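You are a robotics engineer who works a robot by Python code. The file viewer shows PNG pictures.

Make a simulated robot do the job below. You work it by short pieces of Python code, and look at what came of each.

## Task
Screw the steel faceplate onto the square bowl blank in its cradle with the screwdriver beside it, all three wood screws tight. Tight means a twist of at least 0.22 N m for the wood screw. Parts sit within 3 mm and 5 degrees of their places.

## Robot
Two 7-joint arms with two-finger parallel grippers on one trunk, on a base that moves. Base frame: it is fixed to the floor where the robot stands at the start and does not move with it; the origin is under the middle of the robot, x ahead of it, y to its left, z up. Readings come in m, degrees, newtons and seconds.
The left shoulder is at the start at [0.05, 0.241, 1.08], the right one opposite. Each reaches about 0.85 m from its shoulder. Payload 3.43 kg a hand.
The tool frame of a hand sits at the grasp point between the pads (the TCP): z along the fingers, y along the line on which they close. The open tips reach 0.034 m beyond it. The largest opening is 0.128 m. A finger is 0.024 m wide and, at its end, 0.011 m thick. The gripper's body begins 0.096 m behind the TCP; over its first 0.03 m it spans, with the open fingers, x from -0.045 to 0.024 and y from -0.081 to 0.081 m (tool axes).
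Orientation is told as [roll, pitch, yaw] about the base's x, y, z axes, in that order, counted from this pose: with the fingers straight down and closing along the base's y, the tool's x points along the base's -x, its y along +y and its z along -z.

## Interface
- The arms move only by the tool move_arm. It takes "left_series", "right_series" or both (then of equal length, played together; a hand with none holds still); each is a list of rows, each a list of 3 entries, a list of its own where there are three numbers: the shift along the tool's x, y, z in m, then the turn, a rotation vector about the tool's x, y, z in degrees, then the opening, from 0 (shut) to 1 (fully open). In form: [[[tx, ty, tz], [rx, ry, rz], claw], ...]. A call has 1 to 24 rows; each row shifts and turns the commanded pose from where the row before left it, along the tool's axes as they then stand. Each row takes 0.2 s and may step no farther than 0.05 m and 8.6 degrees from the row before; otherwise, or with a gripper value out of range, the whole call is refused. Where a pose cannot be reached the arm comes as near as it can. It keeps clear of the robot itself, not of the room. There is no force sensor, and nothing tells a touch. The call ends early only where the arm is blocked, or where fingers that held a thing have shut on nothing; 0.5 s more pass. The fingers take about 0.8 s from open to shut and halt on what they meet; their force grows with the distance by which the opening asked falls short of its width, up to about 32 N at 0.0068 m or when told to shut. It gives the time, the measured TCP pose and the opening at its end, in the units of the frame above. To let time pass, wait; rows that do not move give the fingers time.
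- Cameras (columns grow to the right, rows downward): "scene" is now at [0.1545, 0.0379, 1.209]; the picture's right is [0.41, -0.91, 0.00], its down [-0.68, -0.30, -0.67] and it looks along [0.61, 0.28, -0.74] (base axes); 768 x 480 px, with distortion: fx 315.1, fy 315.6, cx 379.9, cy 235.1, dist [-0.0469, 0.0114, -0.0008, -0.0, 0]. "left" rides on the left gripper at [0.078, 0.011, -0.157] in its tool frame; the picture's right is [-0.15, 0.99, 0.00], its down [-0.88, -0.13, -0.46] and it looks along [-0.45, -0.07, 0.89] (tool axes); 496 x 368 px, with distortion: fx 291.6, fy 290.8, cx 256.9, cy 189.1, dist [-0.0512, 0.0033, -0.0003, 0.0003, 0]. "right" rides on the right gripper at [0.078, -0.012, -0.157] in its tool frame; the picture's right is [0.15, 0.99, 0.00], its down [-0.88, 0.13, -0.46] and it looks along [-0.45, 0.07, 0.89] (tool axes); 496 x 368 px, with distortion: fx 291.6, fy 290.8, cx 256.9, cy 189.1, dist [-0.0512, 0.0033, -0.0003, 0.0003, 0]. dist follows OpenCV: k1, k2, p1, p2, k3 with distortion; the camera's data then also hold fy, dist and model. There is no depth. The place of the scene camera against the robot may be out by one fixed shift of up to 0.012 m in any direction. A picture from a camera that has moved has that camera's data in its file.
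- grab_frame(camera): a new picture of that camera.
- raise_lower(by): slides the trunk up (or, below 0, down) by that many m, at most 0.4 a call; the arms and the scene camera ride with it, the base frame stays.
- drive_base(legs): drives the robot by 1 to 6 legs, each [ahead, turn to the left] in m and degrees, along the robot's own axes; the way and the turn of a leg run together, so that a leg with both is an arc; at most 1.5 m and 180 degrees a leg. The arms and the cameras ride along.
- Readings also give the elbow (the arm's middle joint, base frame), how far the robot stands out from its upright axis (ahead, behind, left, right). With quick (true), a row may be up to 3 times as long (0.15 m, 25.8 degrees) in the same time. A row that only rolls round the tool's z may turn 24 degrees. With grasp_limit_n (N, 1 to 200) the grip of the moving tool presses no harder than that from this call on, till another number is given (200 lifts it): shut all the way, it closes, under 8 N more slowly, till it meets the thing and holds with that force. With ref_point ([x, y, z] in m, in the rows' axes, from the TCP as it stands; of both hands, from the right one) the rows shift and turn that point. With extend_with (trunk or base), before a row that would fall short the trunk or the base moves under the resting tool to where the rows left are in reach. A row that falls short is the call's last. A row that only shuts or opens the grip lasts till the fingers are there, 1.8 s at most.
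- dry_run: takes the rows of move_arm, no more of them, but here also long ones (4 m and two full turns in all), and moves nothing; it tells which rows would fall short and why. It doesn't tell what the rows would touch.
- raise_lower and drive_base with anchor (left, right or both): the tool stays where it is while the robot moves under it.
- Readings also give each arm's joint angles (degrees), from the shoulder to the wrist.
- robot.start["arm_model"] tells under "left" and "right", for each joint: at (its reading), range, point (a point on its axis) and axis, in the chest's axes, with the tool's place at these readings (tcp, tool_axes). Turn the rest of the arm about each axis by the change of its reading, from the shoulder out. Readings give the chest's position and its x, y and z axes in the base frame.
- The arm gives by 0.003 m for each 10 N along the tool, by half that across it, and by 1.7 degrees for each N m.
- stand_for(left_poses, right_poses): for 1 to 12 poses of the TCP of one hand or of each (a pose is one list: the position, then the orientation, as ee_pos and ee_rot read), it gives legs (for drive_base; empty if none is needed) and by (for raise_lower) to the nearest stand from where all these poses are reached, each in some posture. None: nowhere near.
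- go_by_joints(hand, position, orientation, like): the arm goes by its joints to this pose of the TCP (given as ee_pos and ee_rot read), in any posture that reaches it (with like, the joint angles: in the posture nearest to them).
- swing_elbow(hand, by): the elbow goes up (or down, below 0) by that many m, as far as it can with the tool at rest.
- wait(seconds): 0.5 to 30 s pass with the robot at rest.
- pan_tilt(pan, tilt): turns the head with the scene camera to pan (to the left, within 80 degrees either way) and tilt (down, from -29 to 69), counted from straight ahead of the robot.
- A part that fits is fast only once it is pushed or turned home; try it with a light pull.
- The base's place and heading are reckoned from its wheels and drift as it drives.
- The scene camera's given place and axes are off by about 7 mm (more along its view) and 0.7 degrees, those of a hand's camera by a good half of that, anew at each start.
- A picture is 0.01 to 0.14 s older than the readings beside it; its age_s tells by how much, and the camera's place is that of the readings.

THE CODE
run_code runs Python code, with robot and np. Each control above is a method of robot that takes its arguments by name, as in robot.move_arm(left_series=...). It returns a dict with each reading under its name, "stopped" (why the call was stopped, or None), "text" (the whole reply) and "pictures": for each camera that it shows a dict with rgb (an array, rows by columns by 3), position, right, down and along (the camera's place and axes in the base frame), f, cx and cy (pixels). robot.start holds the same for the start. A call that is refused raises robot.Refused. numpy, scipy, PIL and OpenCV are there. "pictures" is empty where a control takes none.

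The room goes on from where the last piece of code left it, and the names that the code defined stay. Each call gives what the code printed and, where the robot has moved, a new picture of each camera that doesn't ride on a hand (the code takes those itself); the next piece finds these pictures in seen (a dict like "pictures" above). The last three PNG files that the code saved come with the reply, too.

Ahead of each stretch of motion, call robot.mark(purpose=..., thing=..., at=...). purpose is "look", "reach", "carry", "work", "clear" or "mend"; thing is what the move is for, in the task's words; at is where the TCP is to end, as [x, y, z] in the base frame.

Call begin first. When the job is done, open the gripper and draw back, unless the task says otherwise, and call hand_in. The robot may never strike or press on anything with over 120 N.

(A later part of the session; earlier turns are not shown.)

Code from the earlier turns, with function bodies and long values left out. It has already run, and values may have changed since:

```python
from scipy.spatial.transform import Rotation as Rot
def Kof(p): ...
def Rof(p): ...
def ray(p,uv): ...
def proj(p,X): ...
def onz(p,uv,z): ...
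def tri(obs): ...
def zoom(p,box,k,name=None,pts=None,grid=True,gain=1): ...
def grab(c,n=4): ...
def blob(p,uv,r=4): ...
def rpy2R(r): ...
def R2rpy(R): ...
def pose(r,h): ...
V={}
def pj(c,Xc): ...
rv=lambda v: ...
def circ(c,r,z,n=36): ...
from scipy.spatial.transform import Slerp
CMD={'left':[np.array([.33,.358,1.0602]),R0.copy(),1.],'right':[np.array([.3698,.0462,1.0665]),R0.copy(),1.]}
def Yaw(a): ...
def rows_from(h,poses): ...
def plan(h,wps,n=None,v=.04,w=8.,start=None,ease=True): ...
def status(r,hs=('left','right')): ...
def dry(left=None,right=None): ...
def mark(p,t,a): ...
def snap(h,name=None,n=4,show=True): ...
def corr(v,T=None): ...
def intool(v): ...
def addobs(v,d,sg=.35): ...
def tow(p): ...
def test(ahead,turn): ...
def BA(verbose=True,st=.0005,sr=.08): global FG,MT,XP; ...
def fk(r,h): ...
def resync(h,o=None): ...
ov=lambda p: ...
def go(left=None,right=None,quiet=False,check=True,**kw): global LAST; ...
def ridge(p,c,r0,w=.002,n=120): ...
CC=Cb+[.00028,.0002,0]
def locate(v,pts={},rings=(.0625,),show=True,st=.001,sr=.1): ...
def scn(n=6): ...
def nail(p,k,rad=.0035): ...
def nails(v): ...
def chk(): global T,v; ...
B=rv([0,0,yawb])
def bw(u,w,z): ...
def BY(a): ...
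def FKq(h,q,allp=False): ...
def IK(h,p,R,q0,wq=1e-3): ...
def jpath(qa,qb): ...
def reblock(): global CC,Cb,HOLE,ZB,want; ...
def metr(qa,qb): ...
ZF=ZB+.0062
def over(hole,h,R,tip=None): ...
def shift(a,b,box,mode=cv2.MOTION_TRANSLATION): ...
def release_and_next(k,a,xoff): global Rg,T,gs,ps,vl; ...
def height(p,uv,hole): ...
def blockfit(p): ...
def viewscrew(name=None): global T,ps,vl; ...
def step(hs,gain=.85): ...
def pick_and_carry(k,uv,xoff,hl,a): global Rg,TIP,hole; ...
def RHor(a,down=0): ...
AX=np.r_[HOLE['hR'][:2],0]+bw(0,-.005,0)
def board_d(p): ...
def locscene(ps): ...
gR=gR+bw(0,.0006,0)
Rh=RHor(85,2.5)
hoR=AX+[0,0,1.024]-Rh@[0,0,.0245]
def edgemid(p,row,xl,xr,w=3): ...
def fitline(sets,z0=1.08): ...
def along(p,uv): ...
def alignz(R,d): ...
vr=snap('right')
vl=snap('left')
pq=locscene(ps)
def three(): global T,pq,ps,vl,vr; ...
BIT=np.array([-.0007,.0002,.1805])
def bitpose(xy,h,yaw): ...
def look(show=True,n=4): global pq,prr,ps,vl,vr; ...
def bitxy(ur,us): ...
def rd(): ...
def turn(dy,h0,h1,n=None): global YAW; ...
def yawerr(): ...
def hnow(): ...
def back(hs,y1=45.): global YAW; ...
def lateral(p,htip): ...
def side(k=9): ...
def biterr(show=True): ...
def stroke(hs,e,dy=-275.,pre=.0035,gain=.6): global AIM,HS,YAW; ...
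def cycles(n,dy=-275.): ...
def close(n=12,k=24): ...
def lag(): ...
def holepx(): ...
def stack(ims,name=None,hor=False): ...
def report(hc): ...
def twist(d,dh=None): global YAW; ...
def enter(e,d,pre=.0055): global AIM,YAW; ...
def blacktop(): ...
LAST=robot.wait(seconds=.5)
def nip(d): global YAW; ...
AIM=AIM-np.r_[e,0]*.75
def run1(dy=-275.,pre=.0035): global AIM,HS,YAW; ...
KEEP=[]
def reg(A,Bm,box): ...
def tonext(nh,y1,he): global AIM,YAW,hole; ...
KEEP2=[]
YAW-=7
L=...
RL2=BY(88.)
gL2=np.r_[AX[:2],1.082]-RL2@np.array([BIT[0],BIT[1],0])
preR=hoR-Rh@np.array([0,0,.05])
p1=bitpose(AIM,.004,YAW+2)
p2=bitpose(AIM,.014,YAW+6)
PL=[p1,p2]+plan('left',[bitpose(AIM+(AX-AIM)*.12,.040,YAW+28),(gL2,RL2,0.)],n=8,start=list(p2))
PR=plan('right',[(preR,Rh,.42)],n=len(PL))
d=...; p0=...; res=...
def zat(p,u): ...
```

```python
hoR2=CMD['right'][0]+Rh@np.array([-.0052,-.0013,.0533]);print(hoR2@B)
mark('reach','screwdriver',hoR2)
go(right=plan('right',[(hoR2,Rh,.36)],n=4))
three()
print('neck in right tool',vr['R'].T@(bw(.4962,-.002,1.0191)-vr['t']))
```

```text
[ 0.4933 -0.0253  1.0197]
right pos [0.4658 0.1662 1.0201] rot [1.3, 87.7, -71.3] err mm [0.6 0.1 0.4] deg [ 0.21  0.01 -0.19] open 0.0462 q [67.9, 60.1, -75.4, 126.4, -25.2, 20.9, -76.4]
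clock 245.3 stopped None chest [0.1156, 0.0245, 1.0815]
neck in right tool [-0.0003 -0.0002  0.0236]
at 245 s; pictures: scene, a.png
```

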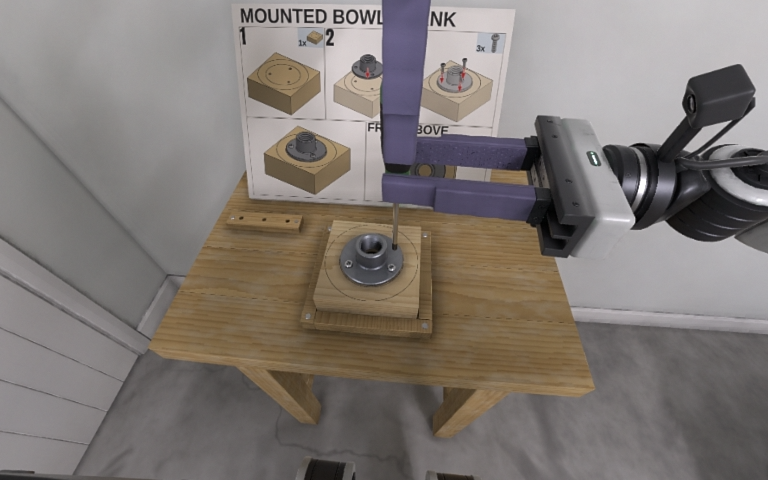

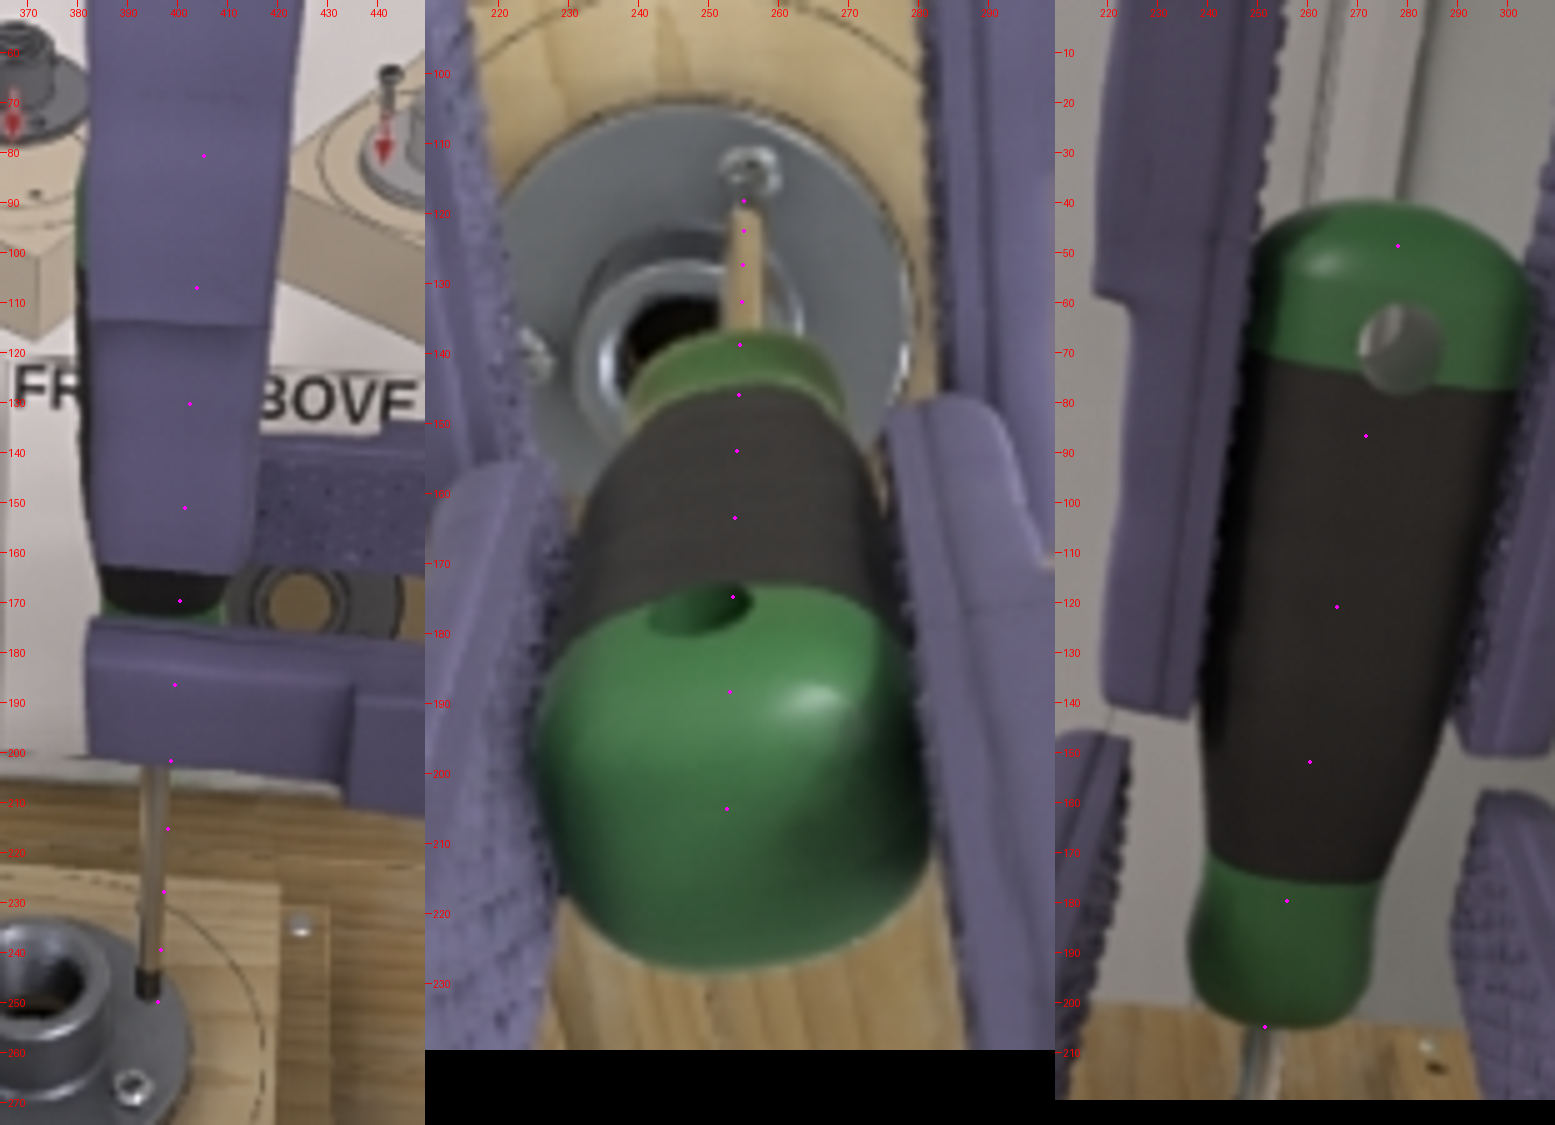

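```python
r=go(right=[(hoR2,Rh,0.)])
print(r['right_opening'])
assert .022<r['right_opening']<.031
three()
```

```text
right pos [0.4657 0.166  1.0202] rot [1.9, 87.6, -70.7] err mm [ 0.5 -0.1  0.5] deg [ 0.12 -0.05 -0.19] open 0.0275 q [68.0, 60.1, -75.5, 126.4, -25.2, 20.9, -76.3]
clock 246.5 stopped None chest [0.1156, 0.0244, 1.0815]
0.0275
at 247 s; pictures: scene, a.png
```

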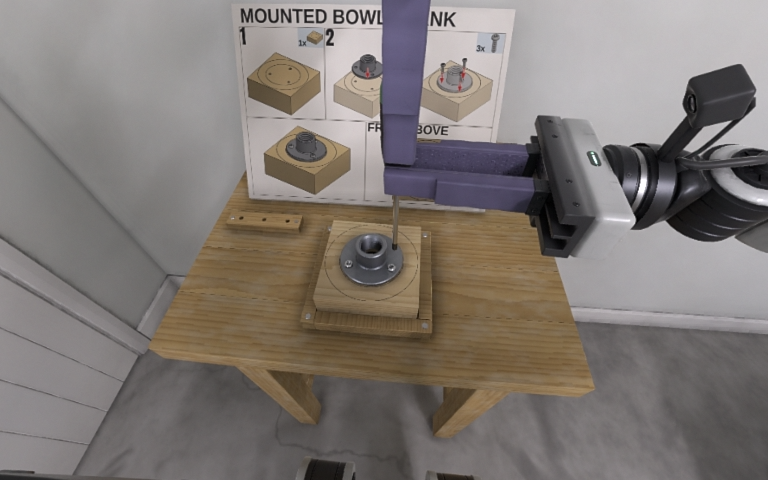

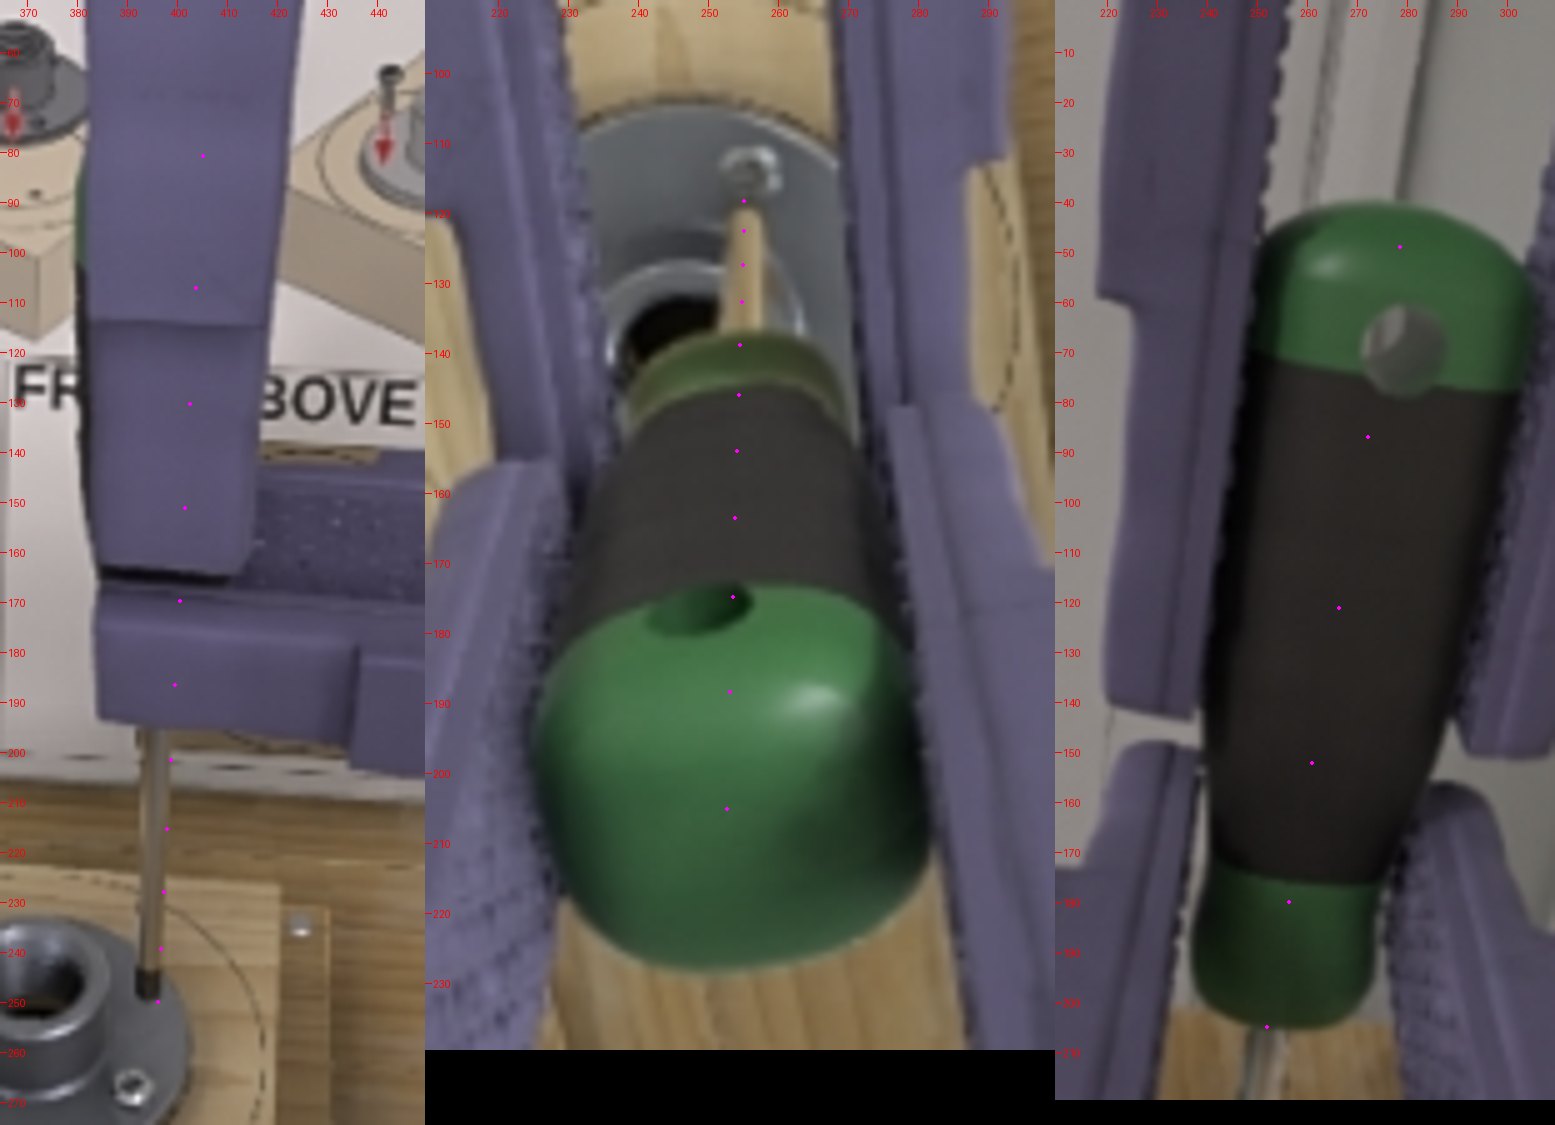

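```python
outL=bw(.475,.135,1.088)
mark('clear','screwdriver',outL)
r=go(left=[(gL2,RL2,.55)])
three()
Rm=Slerp([0,1],Rot.from_matrix([BY(0),Rh]))(.25).as_matrix()
Rq=Slerp([0,1],Rot.from_matrix([BY(0),Rh]))(.96).as_matrix()
hov=gR+[0,0,.03]
PR=plan('right',[(hoR2-Rh@[0,0,.04],Rq,0.),(bw(.62,-.2,.935),Rm,0.),(hov,BY(0),0.)])
PL=plan('left',[(gL2+bw(0,.045,.002),RL2,.55),(outL,BY(75),.55)],n=7)
for p,R,_ in PR:
    tip=p+R@[-.123,0,.0245];butt=p+R@[.082,0,.0245]
    body=[p+R@[x,y,-.096] for x in(-.045,.024) for y in(-.081,.081)]
    print((p@B).round(3),'tip',(tip@B).round(3),'butt',(butt@B).round(3),'board',round(board_d(tip),3),round(min(board_d(b) for b in body),3))
dry(left=PL,right=PR)
```

```text
left pos [0.4585 0.1874 1.076 ] rot [0.1, 0.1, 111.0] err mm [-1.9  1.1 -6. ] deg [-0.13  0.06  0.41] open 0.0702 q [146.2, 10.5, -117.0, 90.0, 145.5, -83.2, 150.4]
clock 247.5 stopped None chest [0.1156, 0.0244, 1.0815]
[ 0.49  -0.05   1.021] tip [ 0.494 -0.034  0.897] butt [ 0.49  -0.02   1.101] board 0.195 0.177
[ 0.493 -0.074  1.021] tip [ 0.504 -0.066  0.897] butt [ 0.486 -0.039  1.099] board 0.186 0.174
[ 0.502 -0.092  1.019] tip [ 0.521 -0.092  0.895] butt [ 0.486 -0.051  1.093] board 0.17 0.167
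[ 0.511 -0.108  1.015] tip [ 0.54  -0.116  0.893] butt [ 0.487 -0.064  1.084] board 0.153 0.16
[ 0.522 -0.123  1.01 ] tip [ 0.561 -0.138  0.891] butt [ 0.489 -0.076  1.073] board 0.134 0.152
[ 0.534 -0.137  1.002] tip [ 0.582 -0.158  0.889] butt [ 0.492 -0.088  1.059] board 0.115 0.143
[ 0.547 -0.15   0.994] tip [ 0.605 -0.175  0.886] butt [ 0.497 -0.101  1.044] board 0.097 0.134
[ 0.56  -0.162  0.985] tip [ 0.628 -0.19   0.883] butt [ 0.503 -0.114  1.027] board 0.082 0.124
[ 0.573 -0.173  0.975] tip [ 0.651 -0.202  0.881] butt [ 0.51  -0.126  1.008] board 0.073 0.113
[ 0.587 -0.182  0.964] tip [ 0.674 -0.212  0.879] butt [ 0.517 -0.139  0.989] board 0.068 0.103
[ 0.6   -0.19   0.953] tip [ 0.695 -0.219  0.876] butt [ 0.526 -0.151  0.97 ] board 0.069 0.092
[ 0.613 -0.197  0.941] tip [ 0.716 -0.223  0.874] butt [ 0.535 -0.163  0.95 ] board 0.073 0.082
[ 0.626 -0.202  0.929] tip [ 0.735 -0.225  0.872] butt [ 0.544 -0.175  0.93 ] board 0.078 0.073
[ 0.638 -0.206  0.914] tip [ 0.752 -0.223  0.867] butt [ 0.555 -0.186  0.906] board 0.084 0.064
[ 0.65  -0.209  0.896] tip [ 0.769 -0.22   0.858] butt [ 0.566 -0.197  0.881] board 0.092 0.055
[ 0.662 -0.21   0.877] tip [ 0.784 -0.214  0.848] butt [ 0.579 -0.206  0.855] board 0.102 0.045
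[ 0.667 -0.211  0.868] tip [ 0.79  -0.211  0.843] butt [ 0.585 -0.211  0.843] board 0.106 0.04
every row is in reach
at 248 s; pictures: scene, a.png
```

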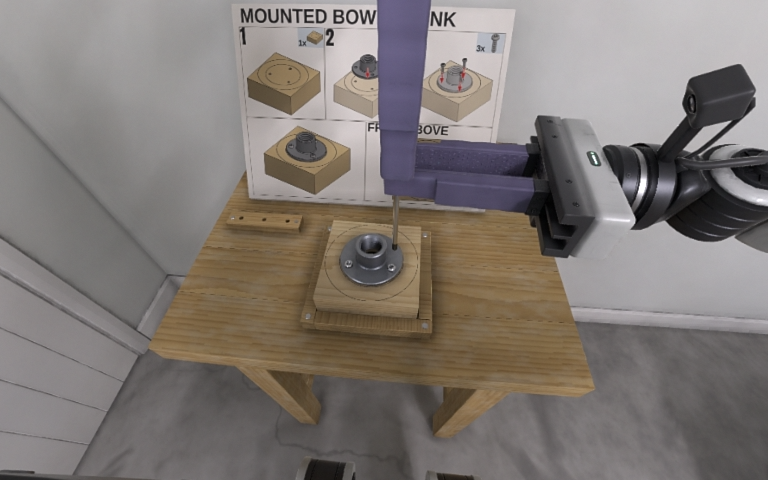

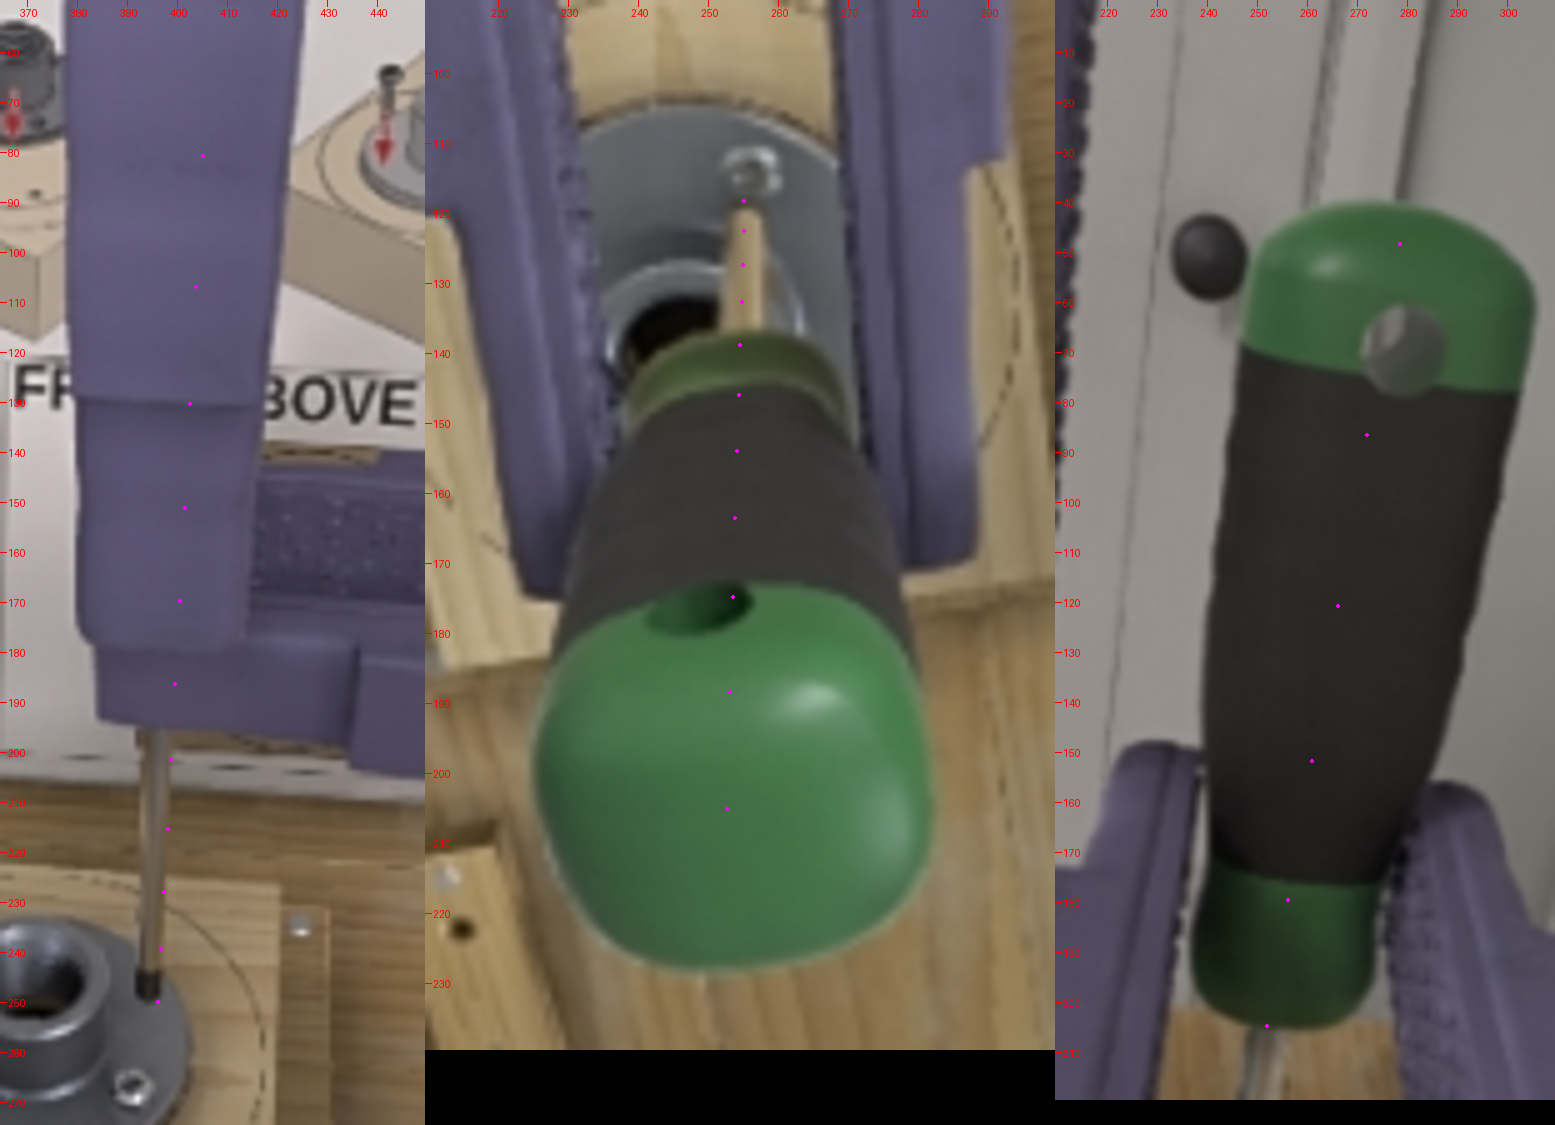

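```python
vr0=vr
mark('carry','screwdriver',gR)
go(left=PL,right=PR)
vr=snap('right');vl=snap('left');ps=scn();pq=locscene(ps)
home=np.array([bw(u,-.212,.7995) for u in(.586,.667,.79)])
stack([zoom(vr0['c'],(130,0,400,368),2,None,None,gain=1.2),zoom(vr['c'],(60,0,460,368),2,None,proj(vr['c'],home),gain=1.2)],'a.png',True)
print(list(V.keys()))
```

```text
left pos [0.3869 0.3069 1.0804] rot [0.2, 0.1, 97.7] err mm [ 0.2 -0.2 -7.6] deg [-0.13  0.18  0.11] open 0.0702 q [148.9, 35.9, -116.9, 106.2, 136.6, -90.8, 134.3]
right pos [0.6998 0.062  0.8667] rot [0.1, 0.0, 22.4] err mm [ 2.9  0.1 -1. ] deg [ 0.09  0.04 -0.19] open 0.0275 q [92.5, 31.2, -89.8, 75.6, -88.2, 91.9, -135.5]
clock 251.4 stopped None chest [0.1152, 0.024, 1.0792]
right ee [ 2.92  0.12 -1.    0.09  0.04 -0.19] cam [ 1.99  0.01 -0.49  0.02  0.   -0.12] fk [ 1.68 -0.52 -1.56  0.11  0.07 -0.18]
left ee [ 0.19 -0.19 -7.6  -0.13  0.18  0.11] cam [ 0.04 -0.15 -6.77 -0.03  0.15  0.07] fk [-0.89  0.65 -7.27  0.02  0.13  0.16]
['left0', 'right0', 'scene0', 'right1', 'right2', 'right3', 'right4', 'left1', 'scene1', 'right5', 'right6', 'left2', 'right7', 'left3', 'left4', 'left5', 'left6']
at 251 s; pictures: scene, a.png
```

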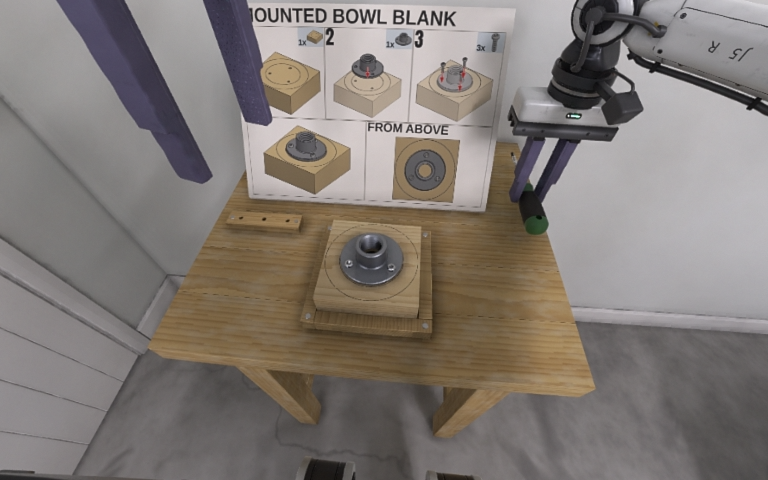

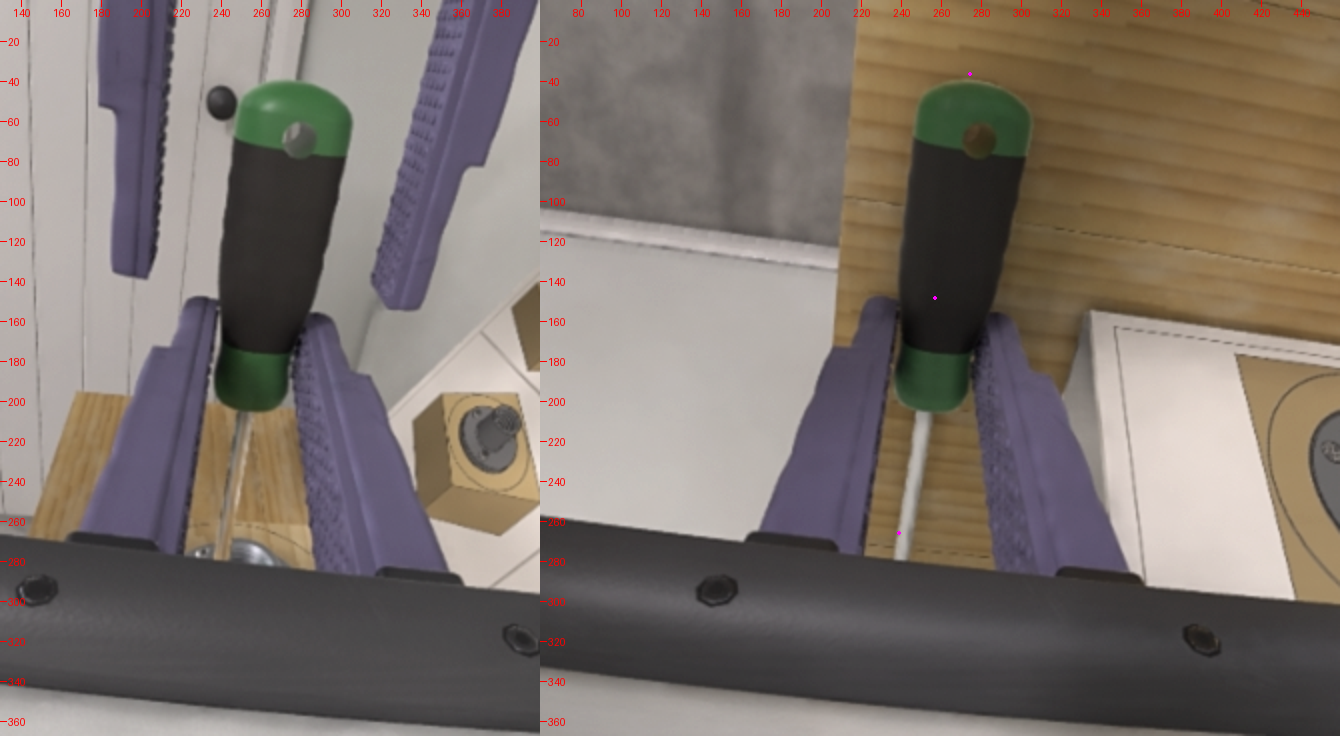

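```python
dn=gR+np.array([-.001,0,.001])
go(right=[(dn+[0,0,z],BY(0),0.) for z in(.020,.009,.003,0)])
va=snap('right')
upR=bw(.60,-.225,.965)
mark('clear','screwdriver',upR)
r=go(right=[(dn,BY(0),.42)])
vr=snap('right')
stack([zoom(va['c'],(130,0,400,300),2,None,None,gain=1.2),zoom(vr['c'],(130,0,400,300),2,None,proj(vr['c'],home),gain=1.2)],'a.png',True)
```

```text
right pos [0.6964 0.0622 0.8386] rot [0.4, 0.0, 22.3] err mm [ 0.5  0.3 -0.1] deg [ 0.37  0.15 -0.29] open 0.0275 q [89.9, 31.3, -90.7, 76.2, -89.7, 89.1, -134.9]
clock 252.3 stopped None chest [0.1151, 0.0241, 1.0793]
right ee [ 0.52  0.32 -0.1   0.37  0.15 -0.29] cam [ 1.76  2.04  1.11  0.25  0.06 -0.3 ] fk [ 0.36  0.88 -0.09  0.21  0.13 -0.31]
right pos [0.6958 0.0625 0.8376] rot [-0.2, 0.0, 22.4] err mm [-0.1  0.6 -1.1] deg [-0.18 -0.08 -0.19] open 0.0534 q [89.9, 31.1, -90.9, 76.2, -90.0, 89.2, -134.6]
clock 253.1 stopped None chest [0.115, 0.024, 1.0792]
right ee [-0.08  0.62 -1.1  -0.18 -0.08 -0.19] cam [ 1.08  2.55 -0.98 -0.29 -0.11 -0.39] fk [ 0.35  0.64 -1.17 -0.19 -0.08 -0.41]
at 253 s; pictures: scene, a.png
```

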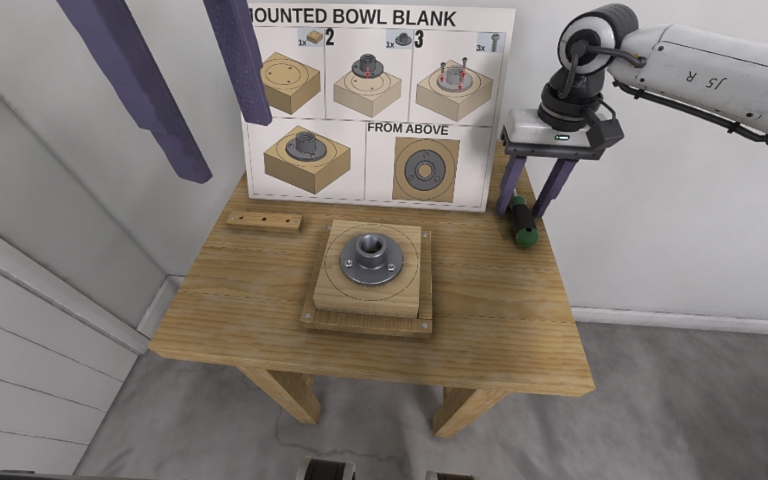

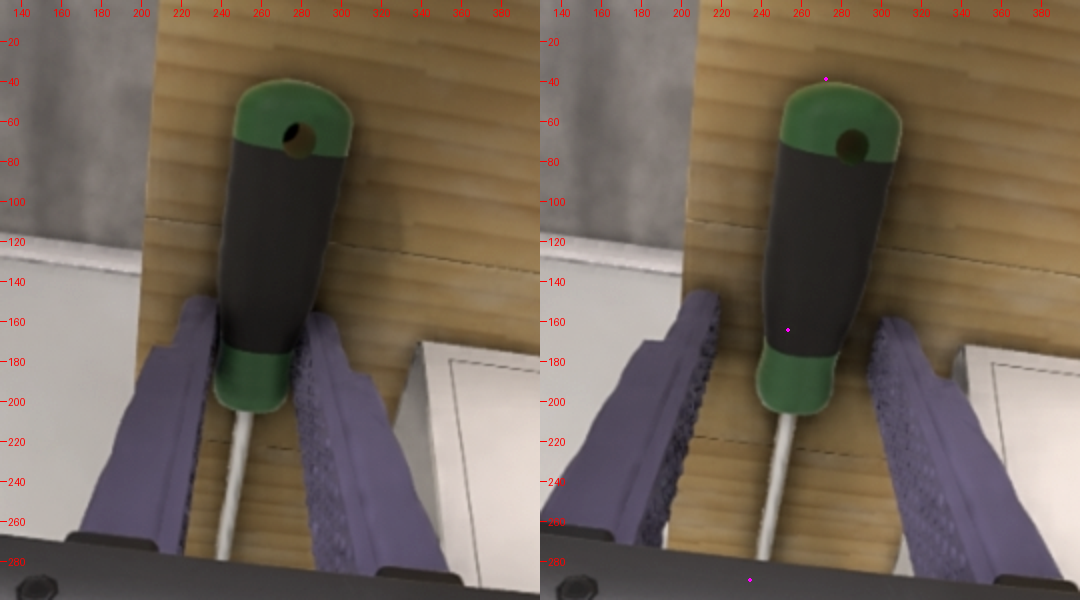

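```python
go(right=plan('right',[(dn+[0,0,.05],BY(0),.42),(upR,BY(0),.42)]))
vr=snap('right',n=8);vl=snap('left',n=8);ps=scn(12);pq=locscene(ps)
locate(vl,{},st=.002)
c=proj(pq,np.r_[CC[:2],ZF]);cl=proj(vl['c'],np.r_[CC[:2],ZF]);print(cl)
stack([zoom(pq,(c[0]-62,c[1]-48,c[0]+62,c[1]+62),6,None,None,gain=1.2),zoom(vl['c'],(cl[0]-70,max(0,cl[1]-70),cl[0]+70,cl[1]+70),5,None,None,gain=1.2)],'a.png',True)
zoom(vr['c'],(0,0,496,368),2,'r.png',proj(vr['c'],home))
```

```text
right pos [0.6412 0.0222 0.9674] rot [-0.2, -0.2, 22.3] err mm [ 0.8 -0.5  2.4] deg [-0.11 -0.26 -0.29] open 0.0534 q [101.6, 39.9, -83.8, 92.1, -80.7, 103.2, -126.0]
clock 254.6 stopped None chest [0.1151, 0.0241, 1.0792]
right ee [ 0.8  -0.52  2.4  -0.11 -0.26 -0.29] cam [ 0.05  1.39  1.24 -0.16 -0.3  -0.45] fk [-0.76 -0.24  2.36 -0.09 -0.3  -0.38]
left ee [ 0.19 -0.09 -7.6  -0.22  0.17  0.11] cam [-0.1  -0.05 -6.83 -0.07  0.16  0.08] fk [-1.28  0.44 -7.83 -0.11  0.28  0.06]
locate left [73] shift [-0.31  0.61  2.61  0.   -0.02  0.  ] T [0.3864 0.3076 1.0834] [ 0.17  0.12 97.69] minus cmd [-0.26  0.54 -4.6 ] rms 0.59
[189.5734  40.5477]
at 255 s; pictures: scene, a.png, r.png
```

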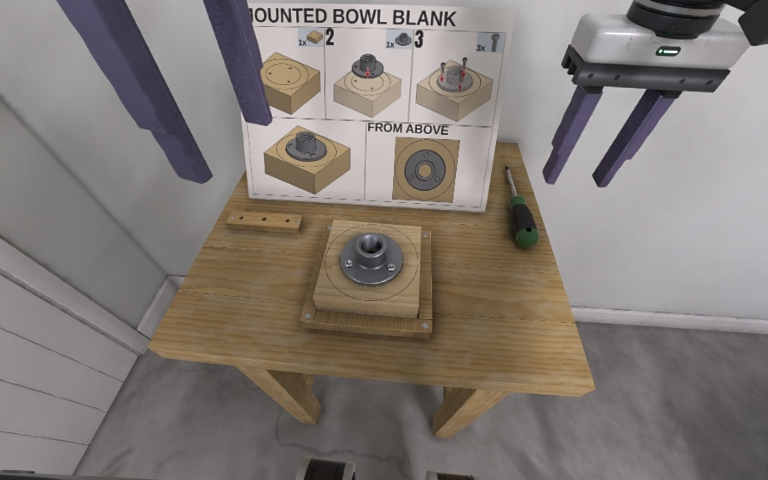

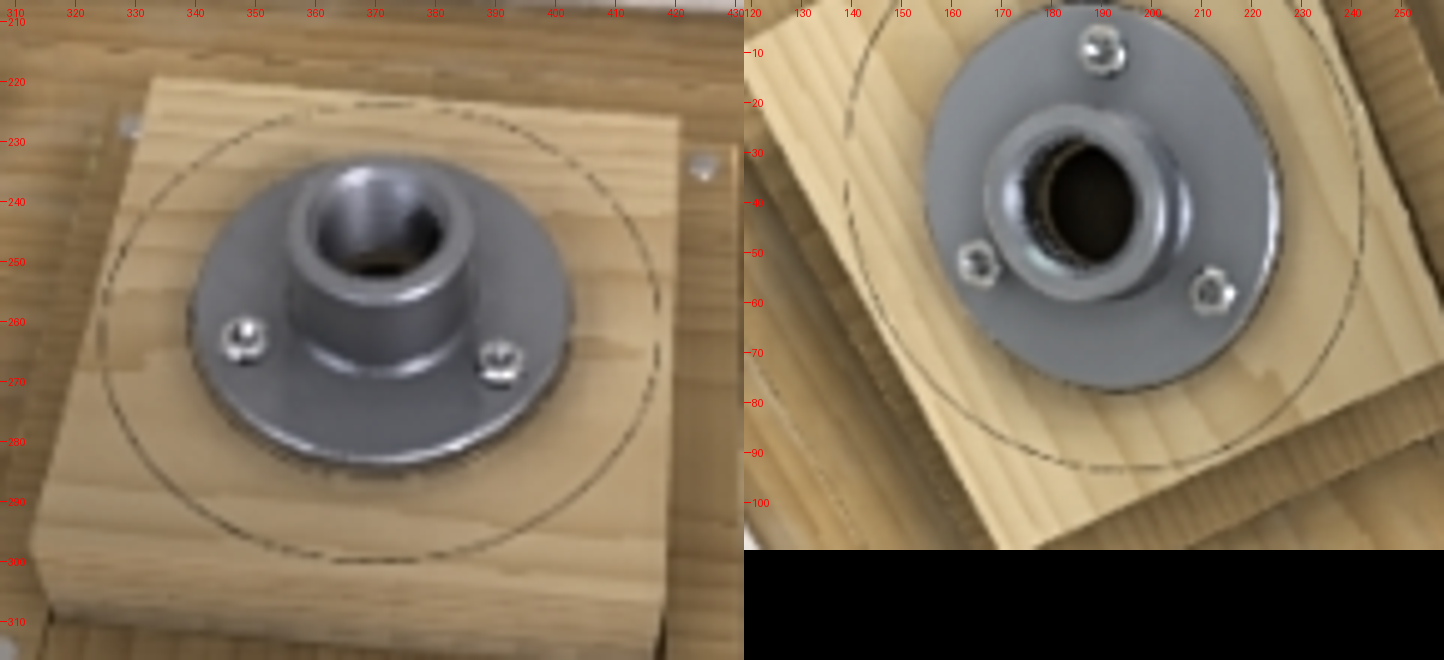

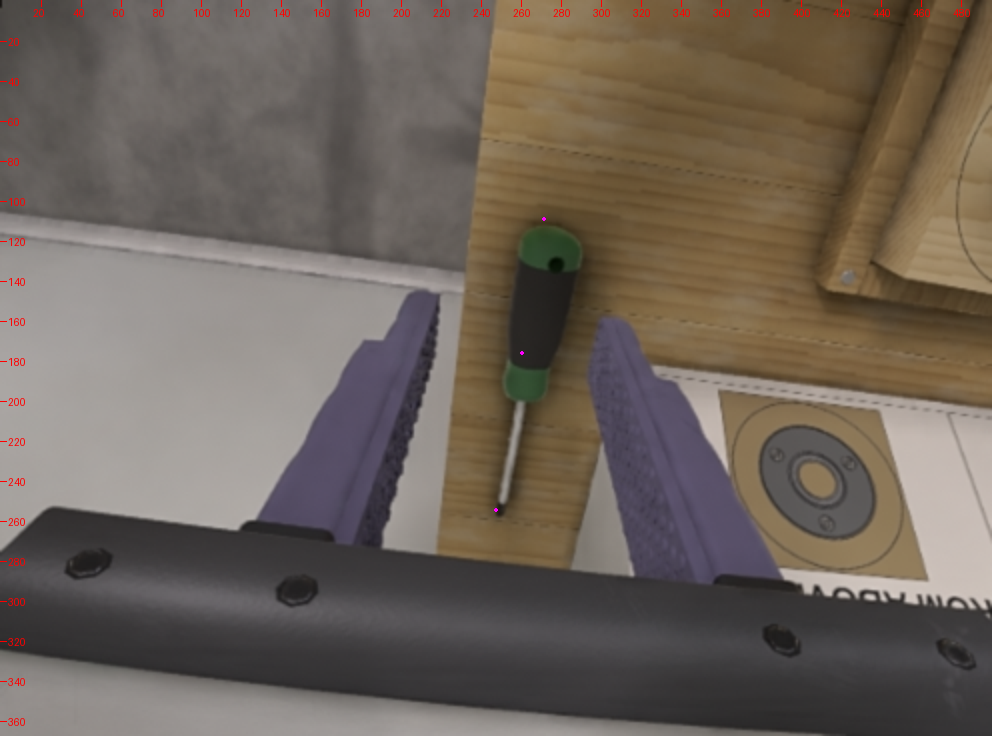

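Request:
hand_in()

```text
Handed in.
```

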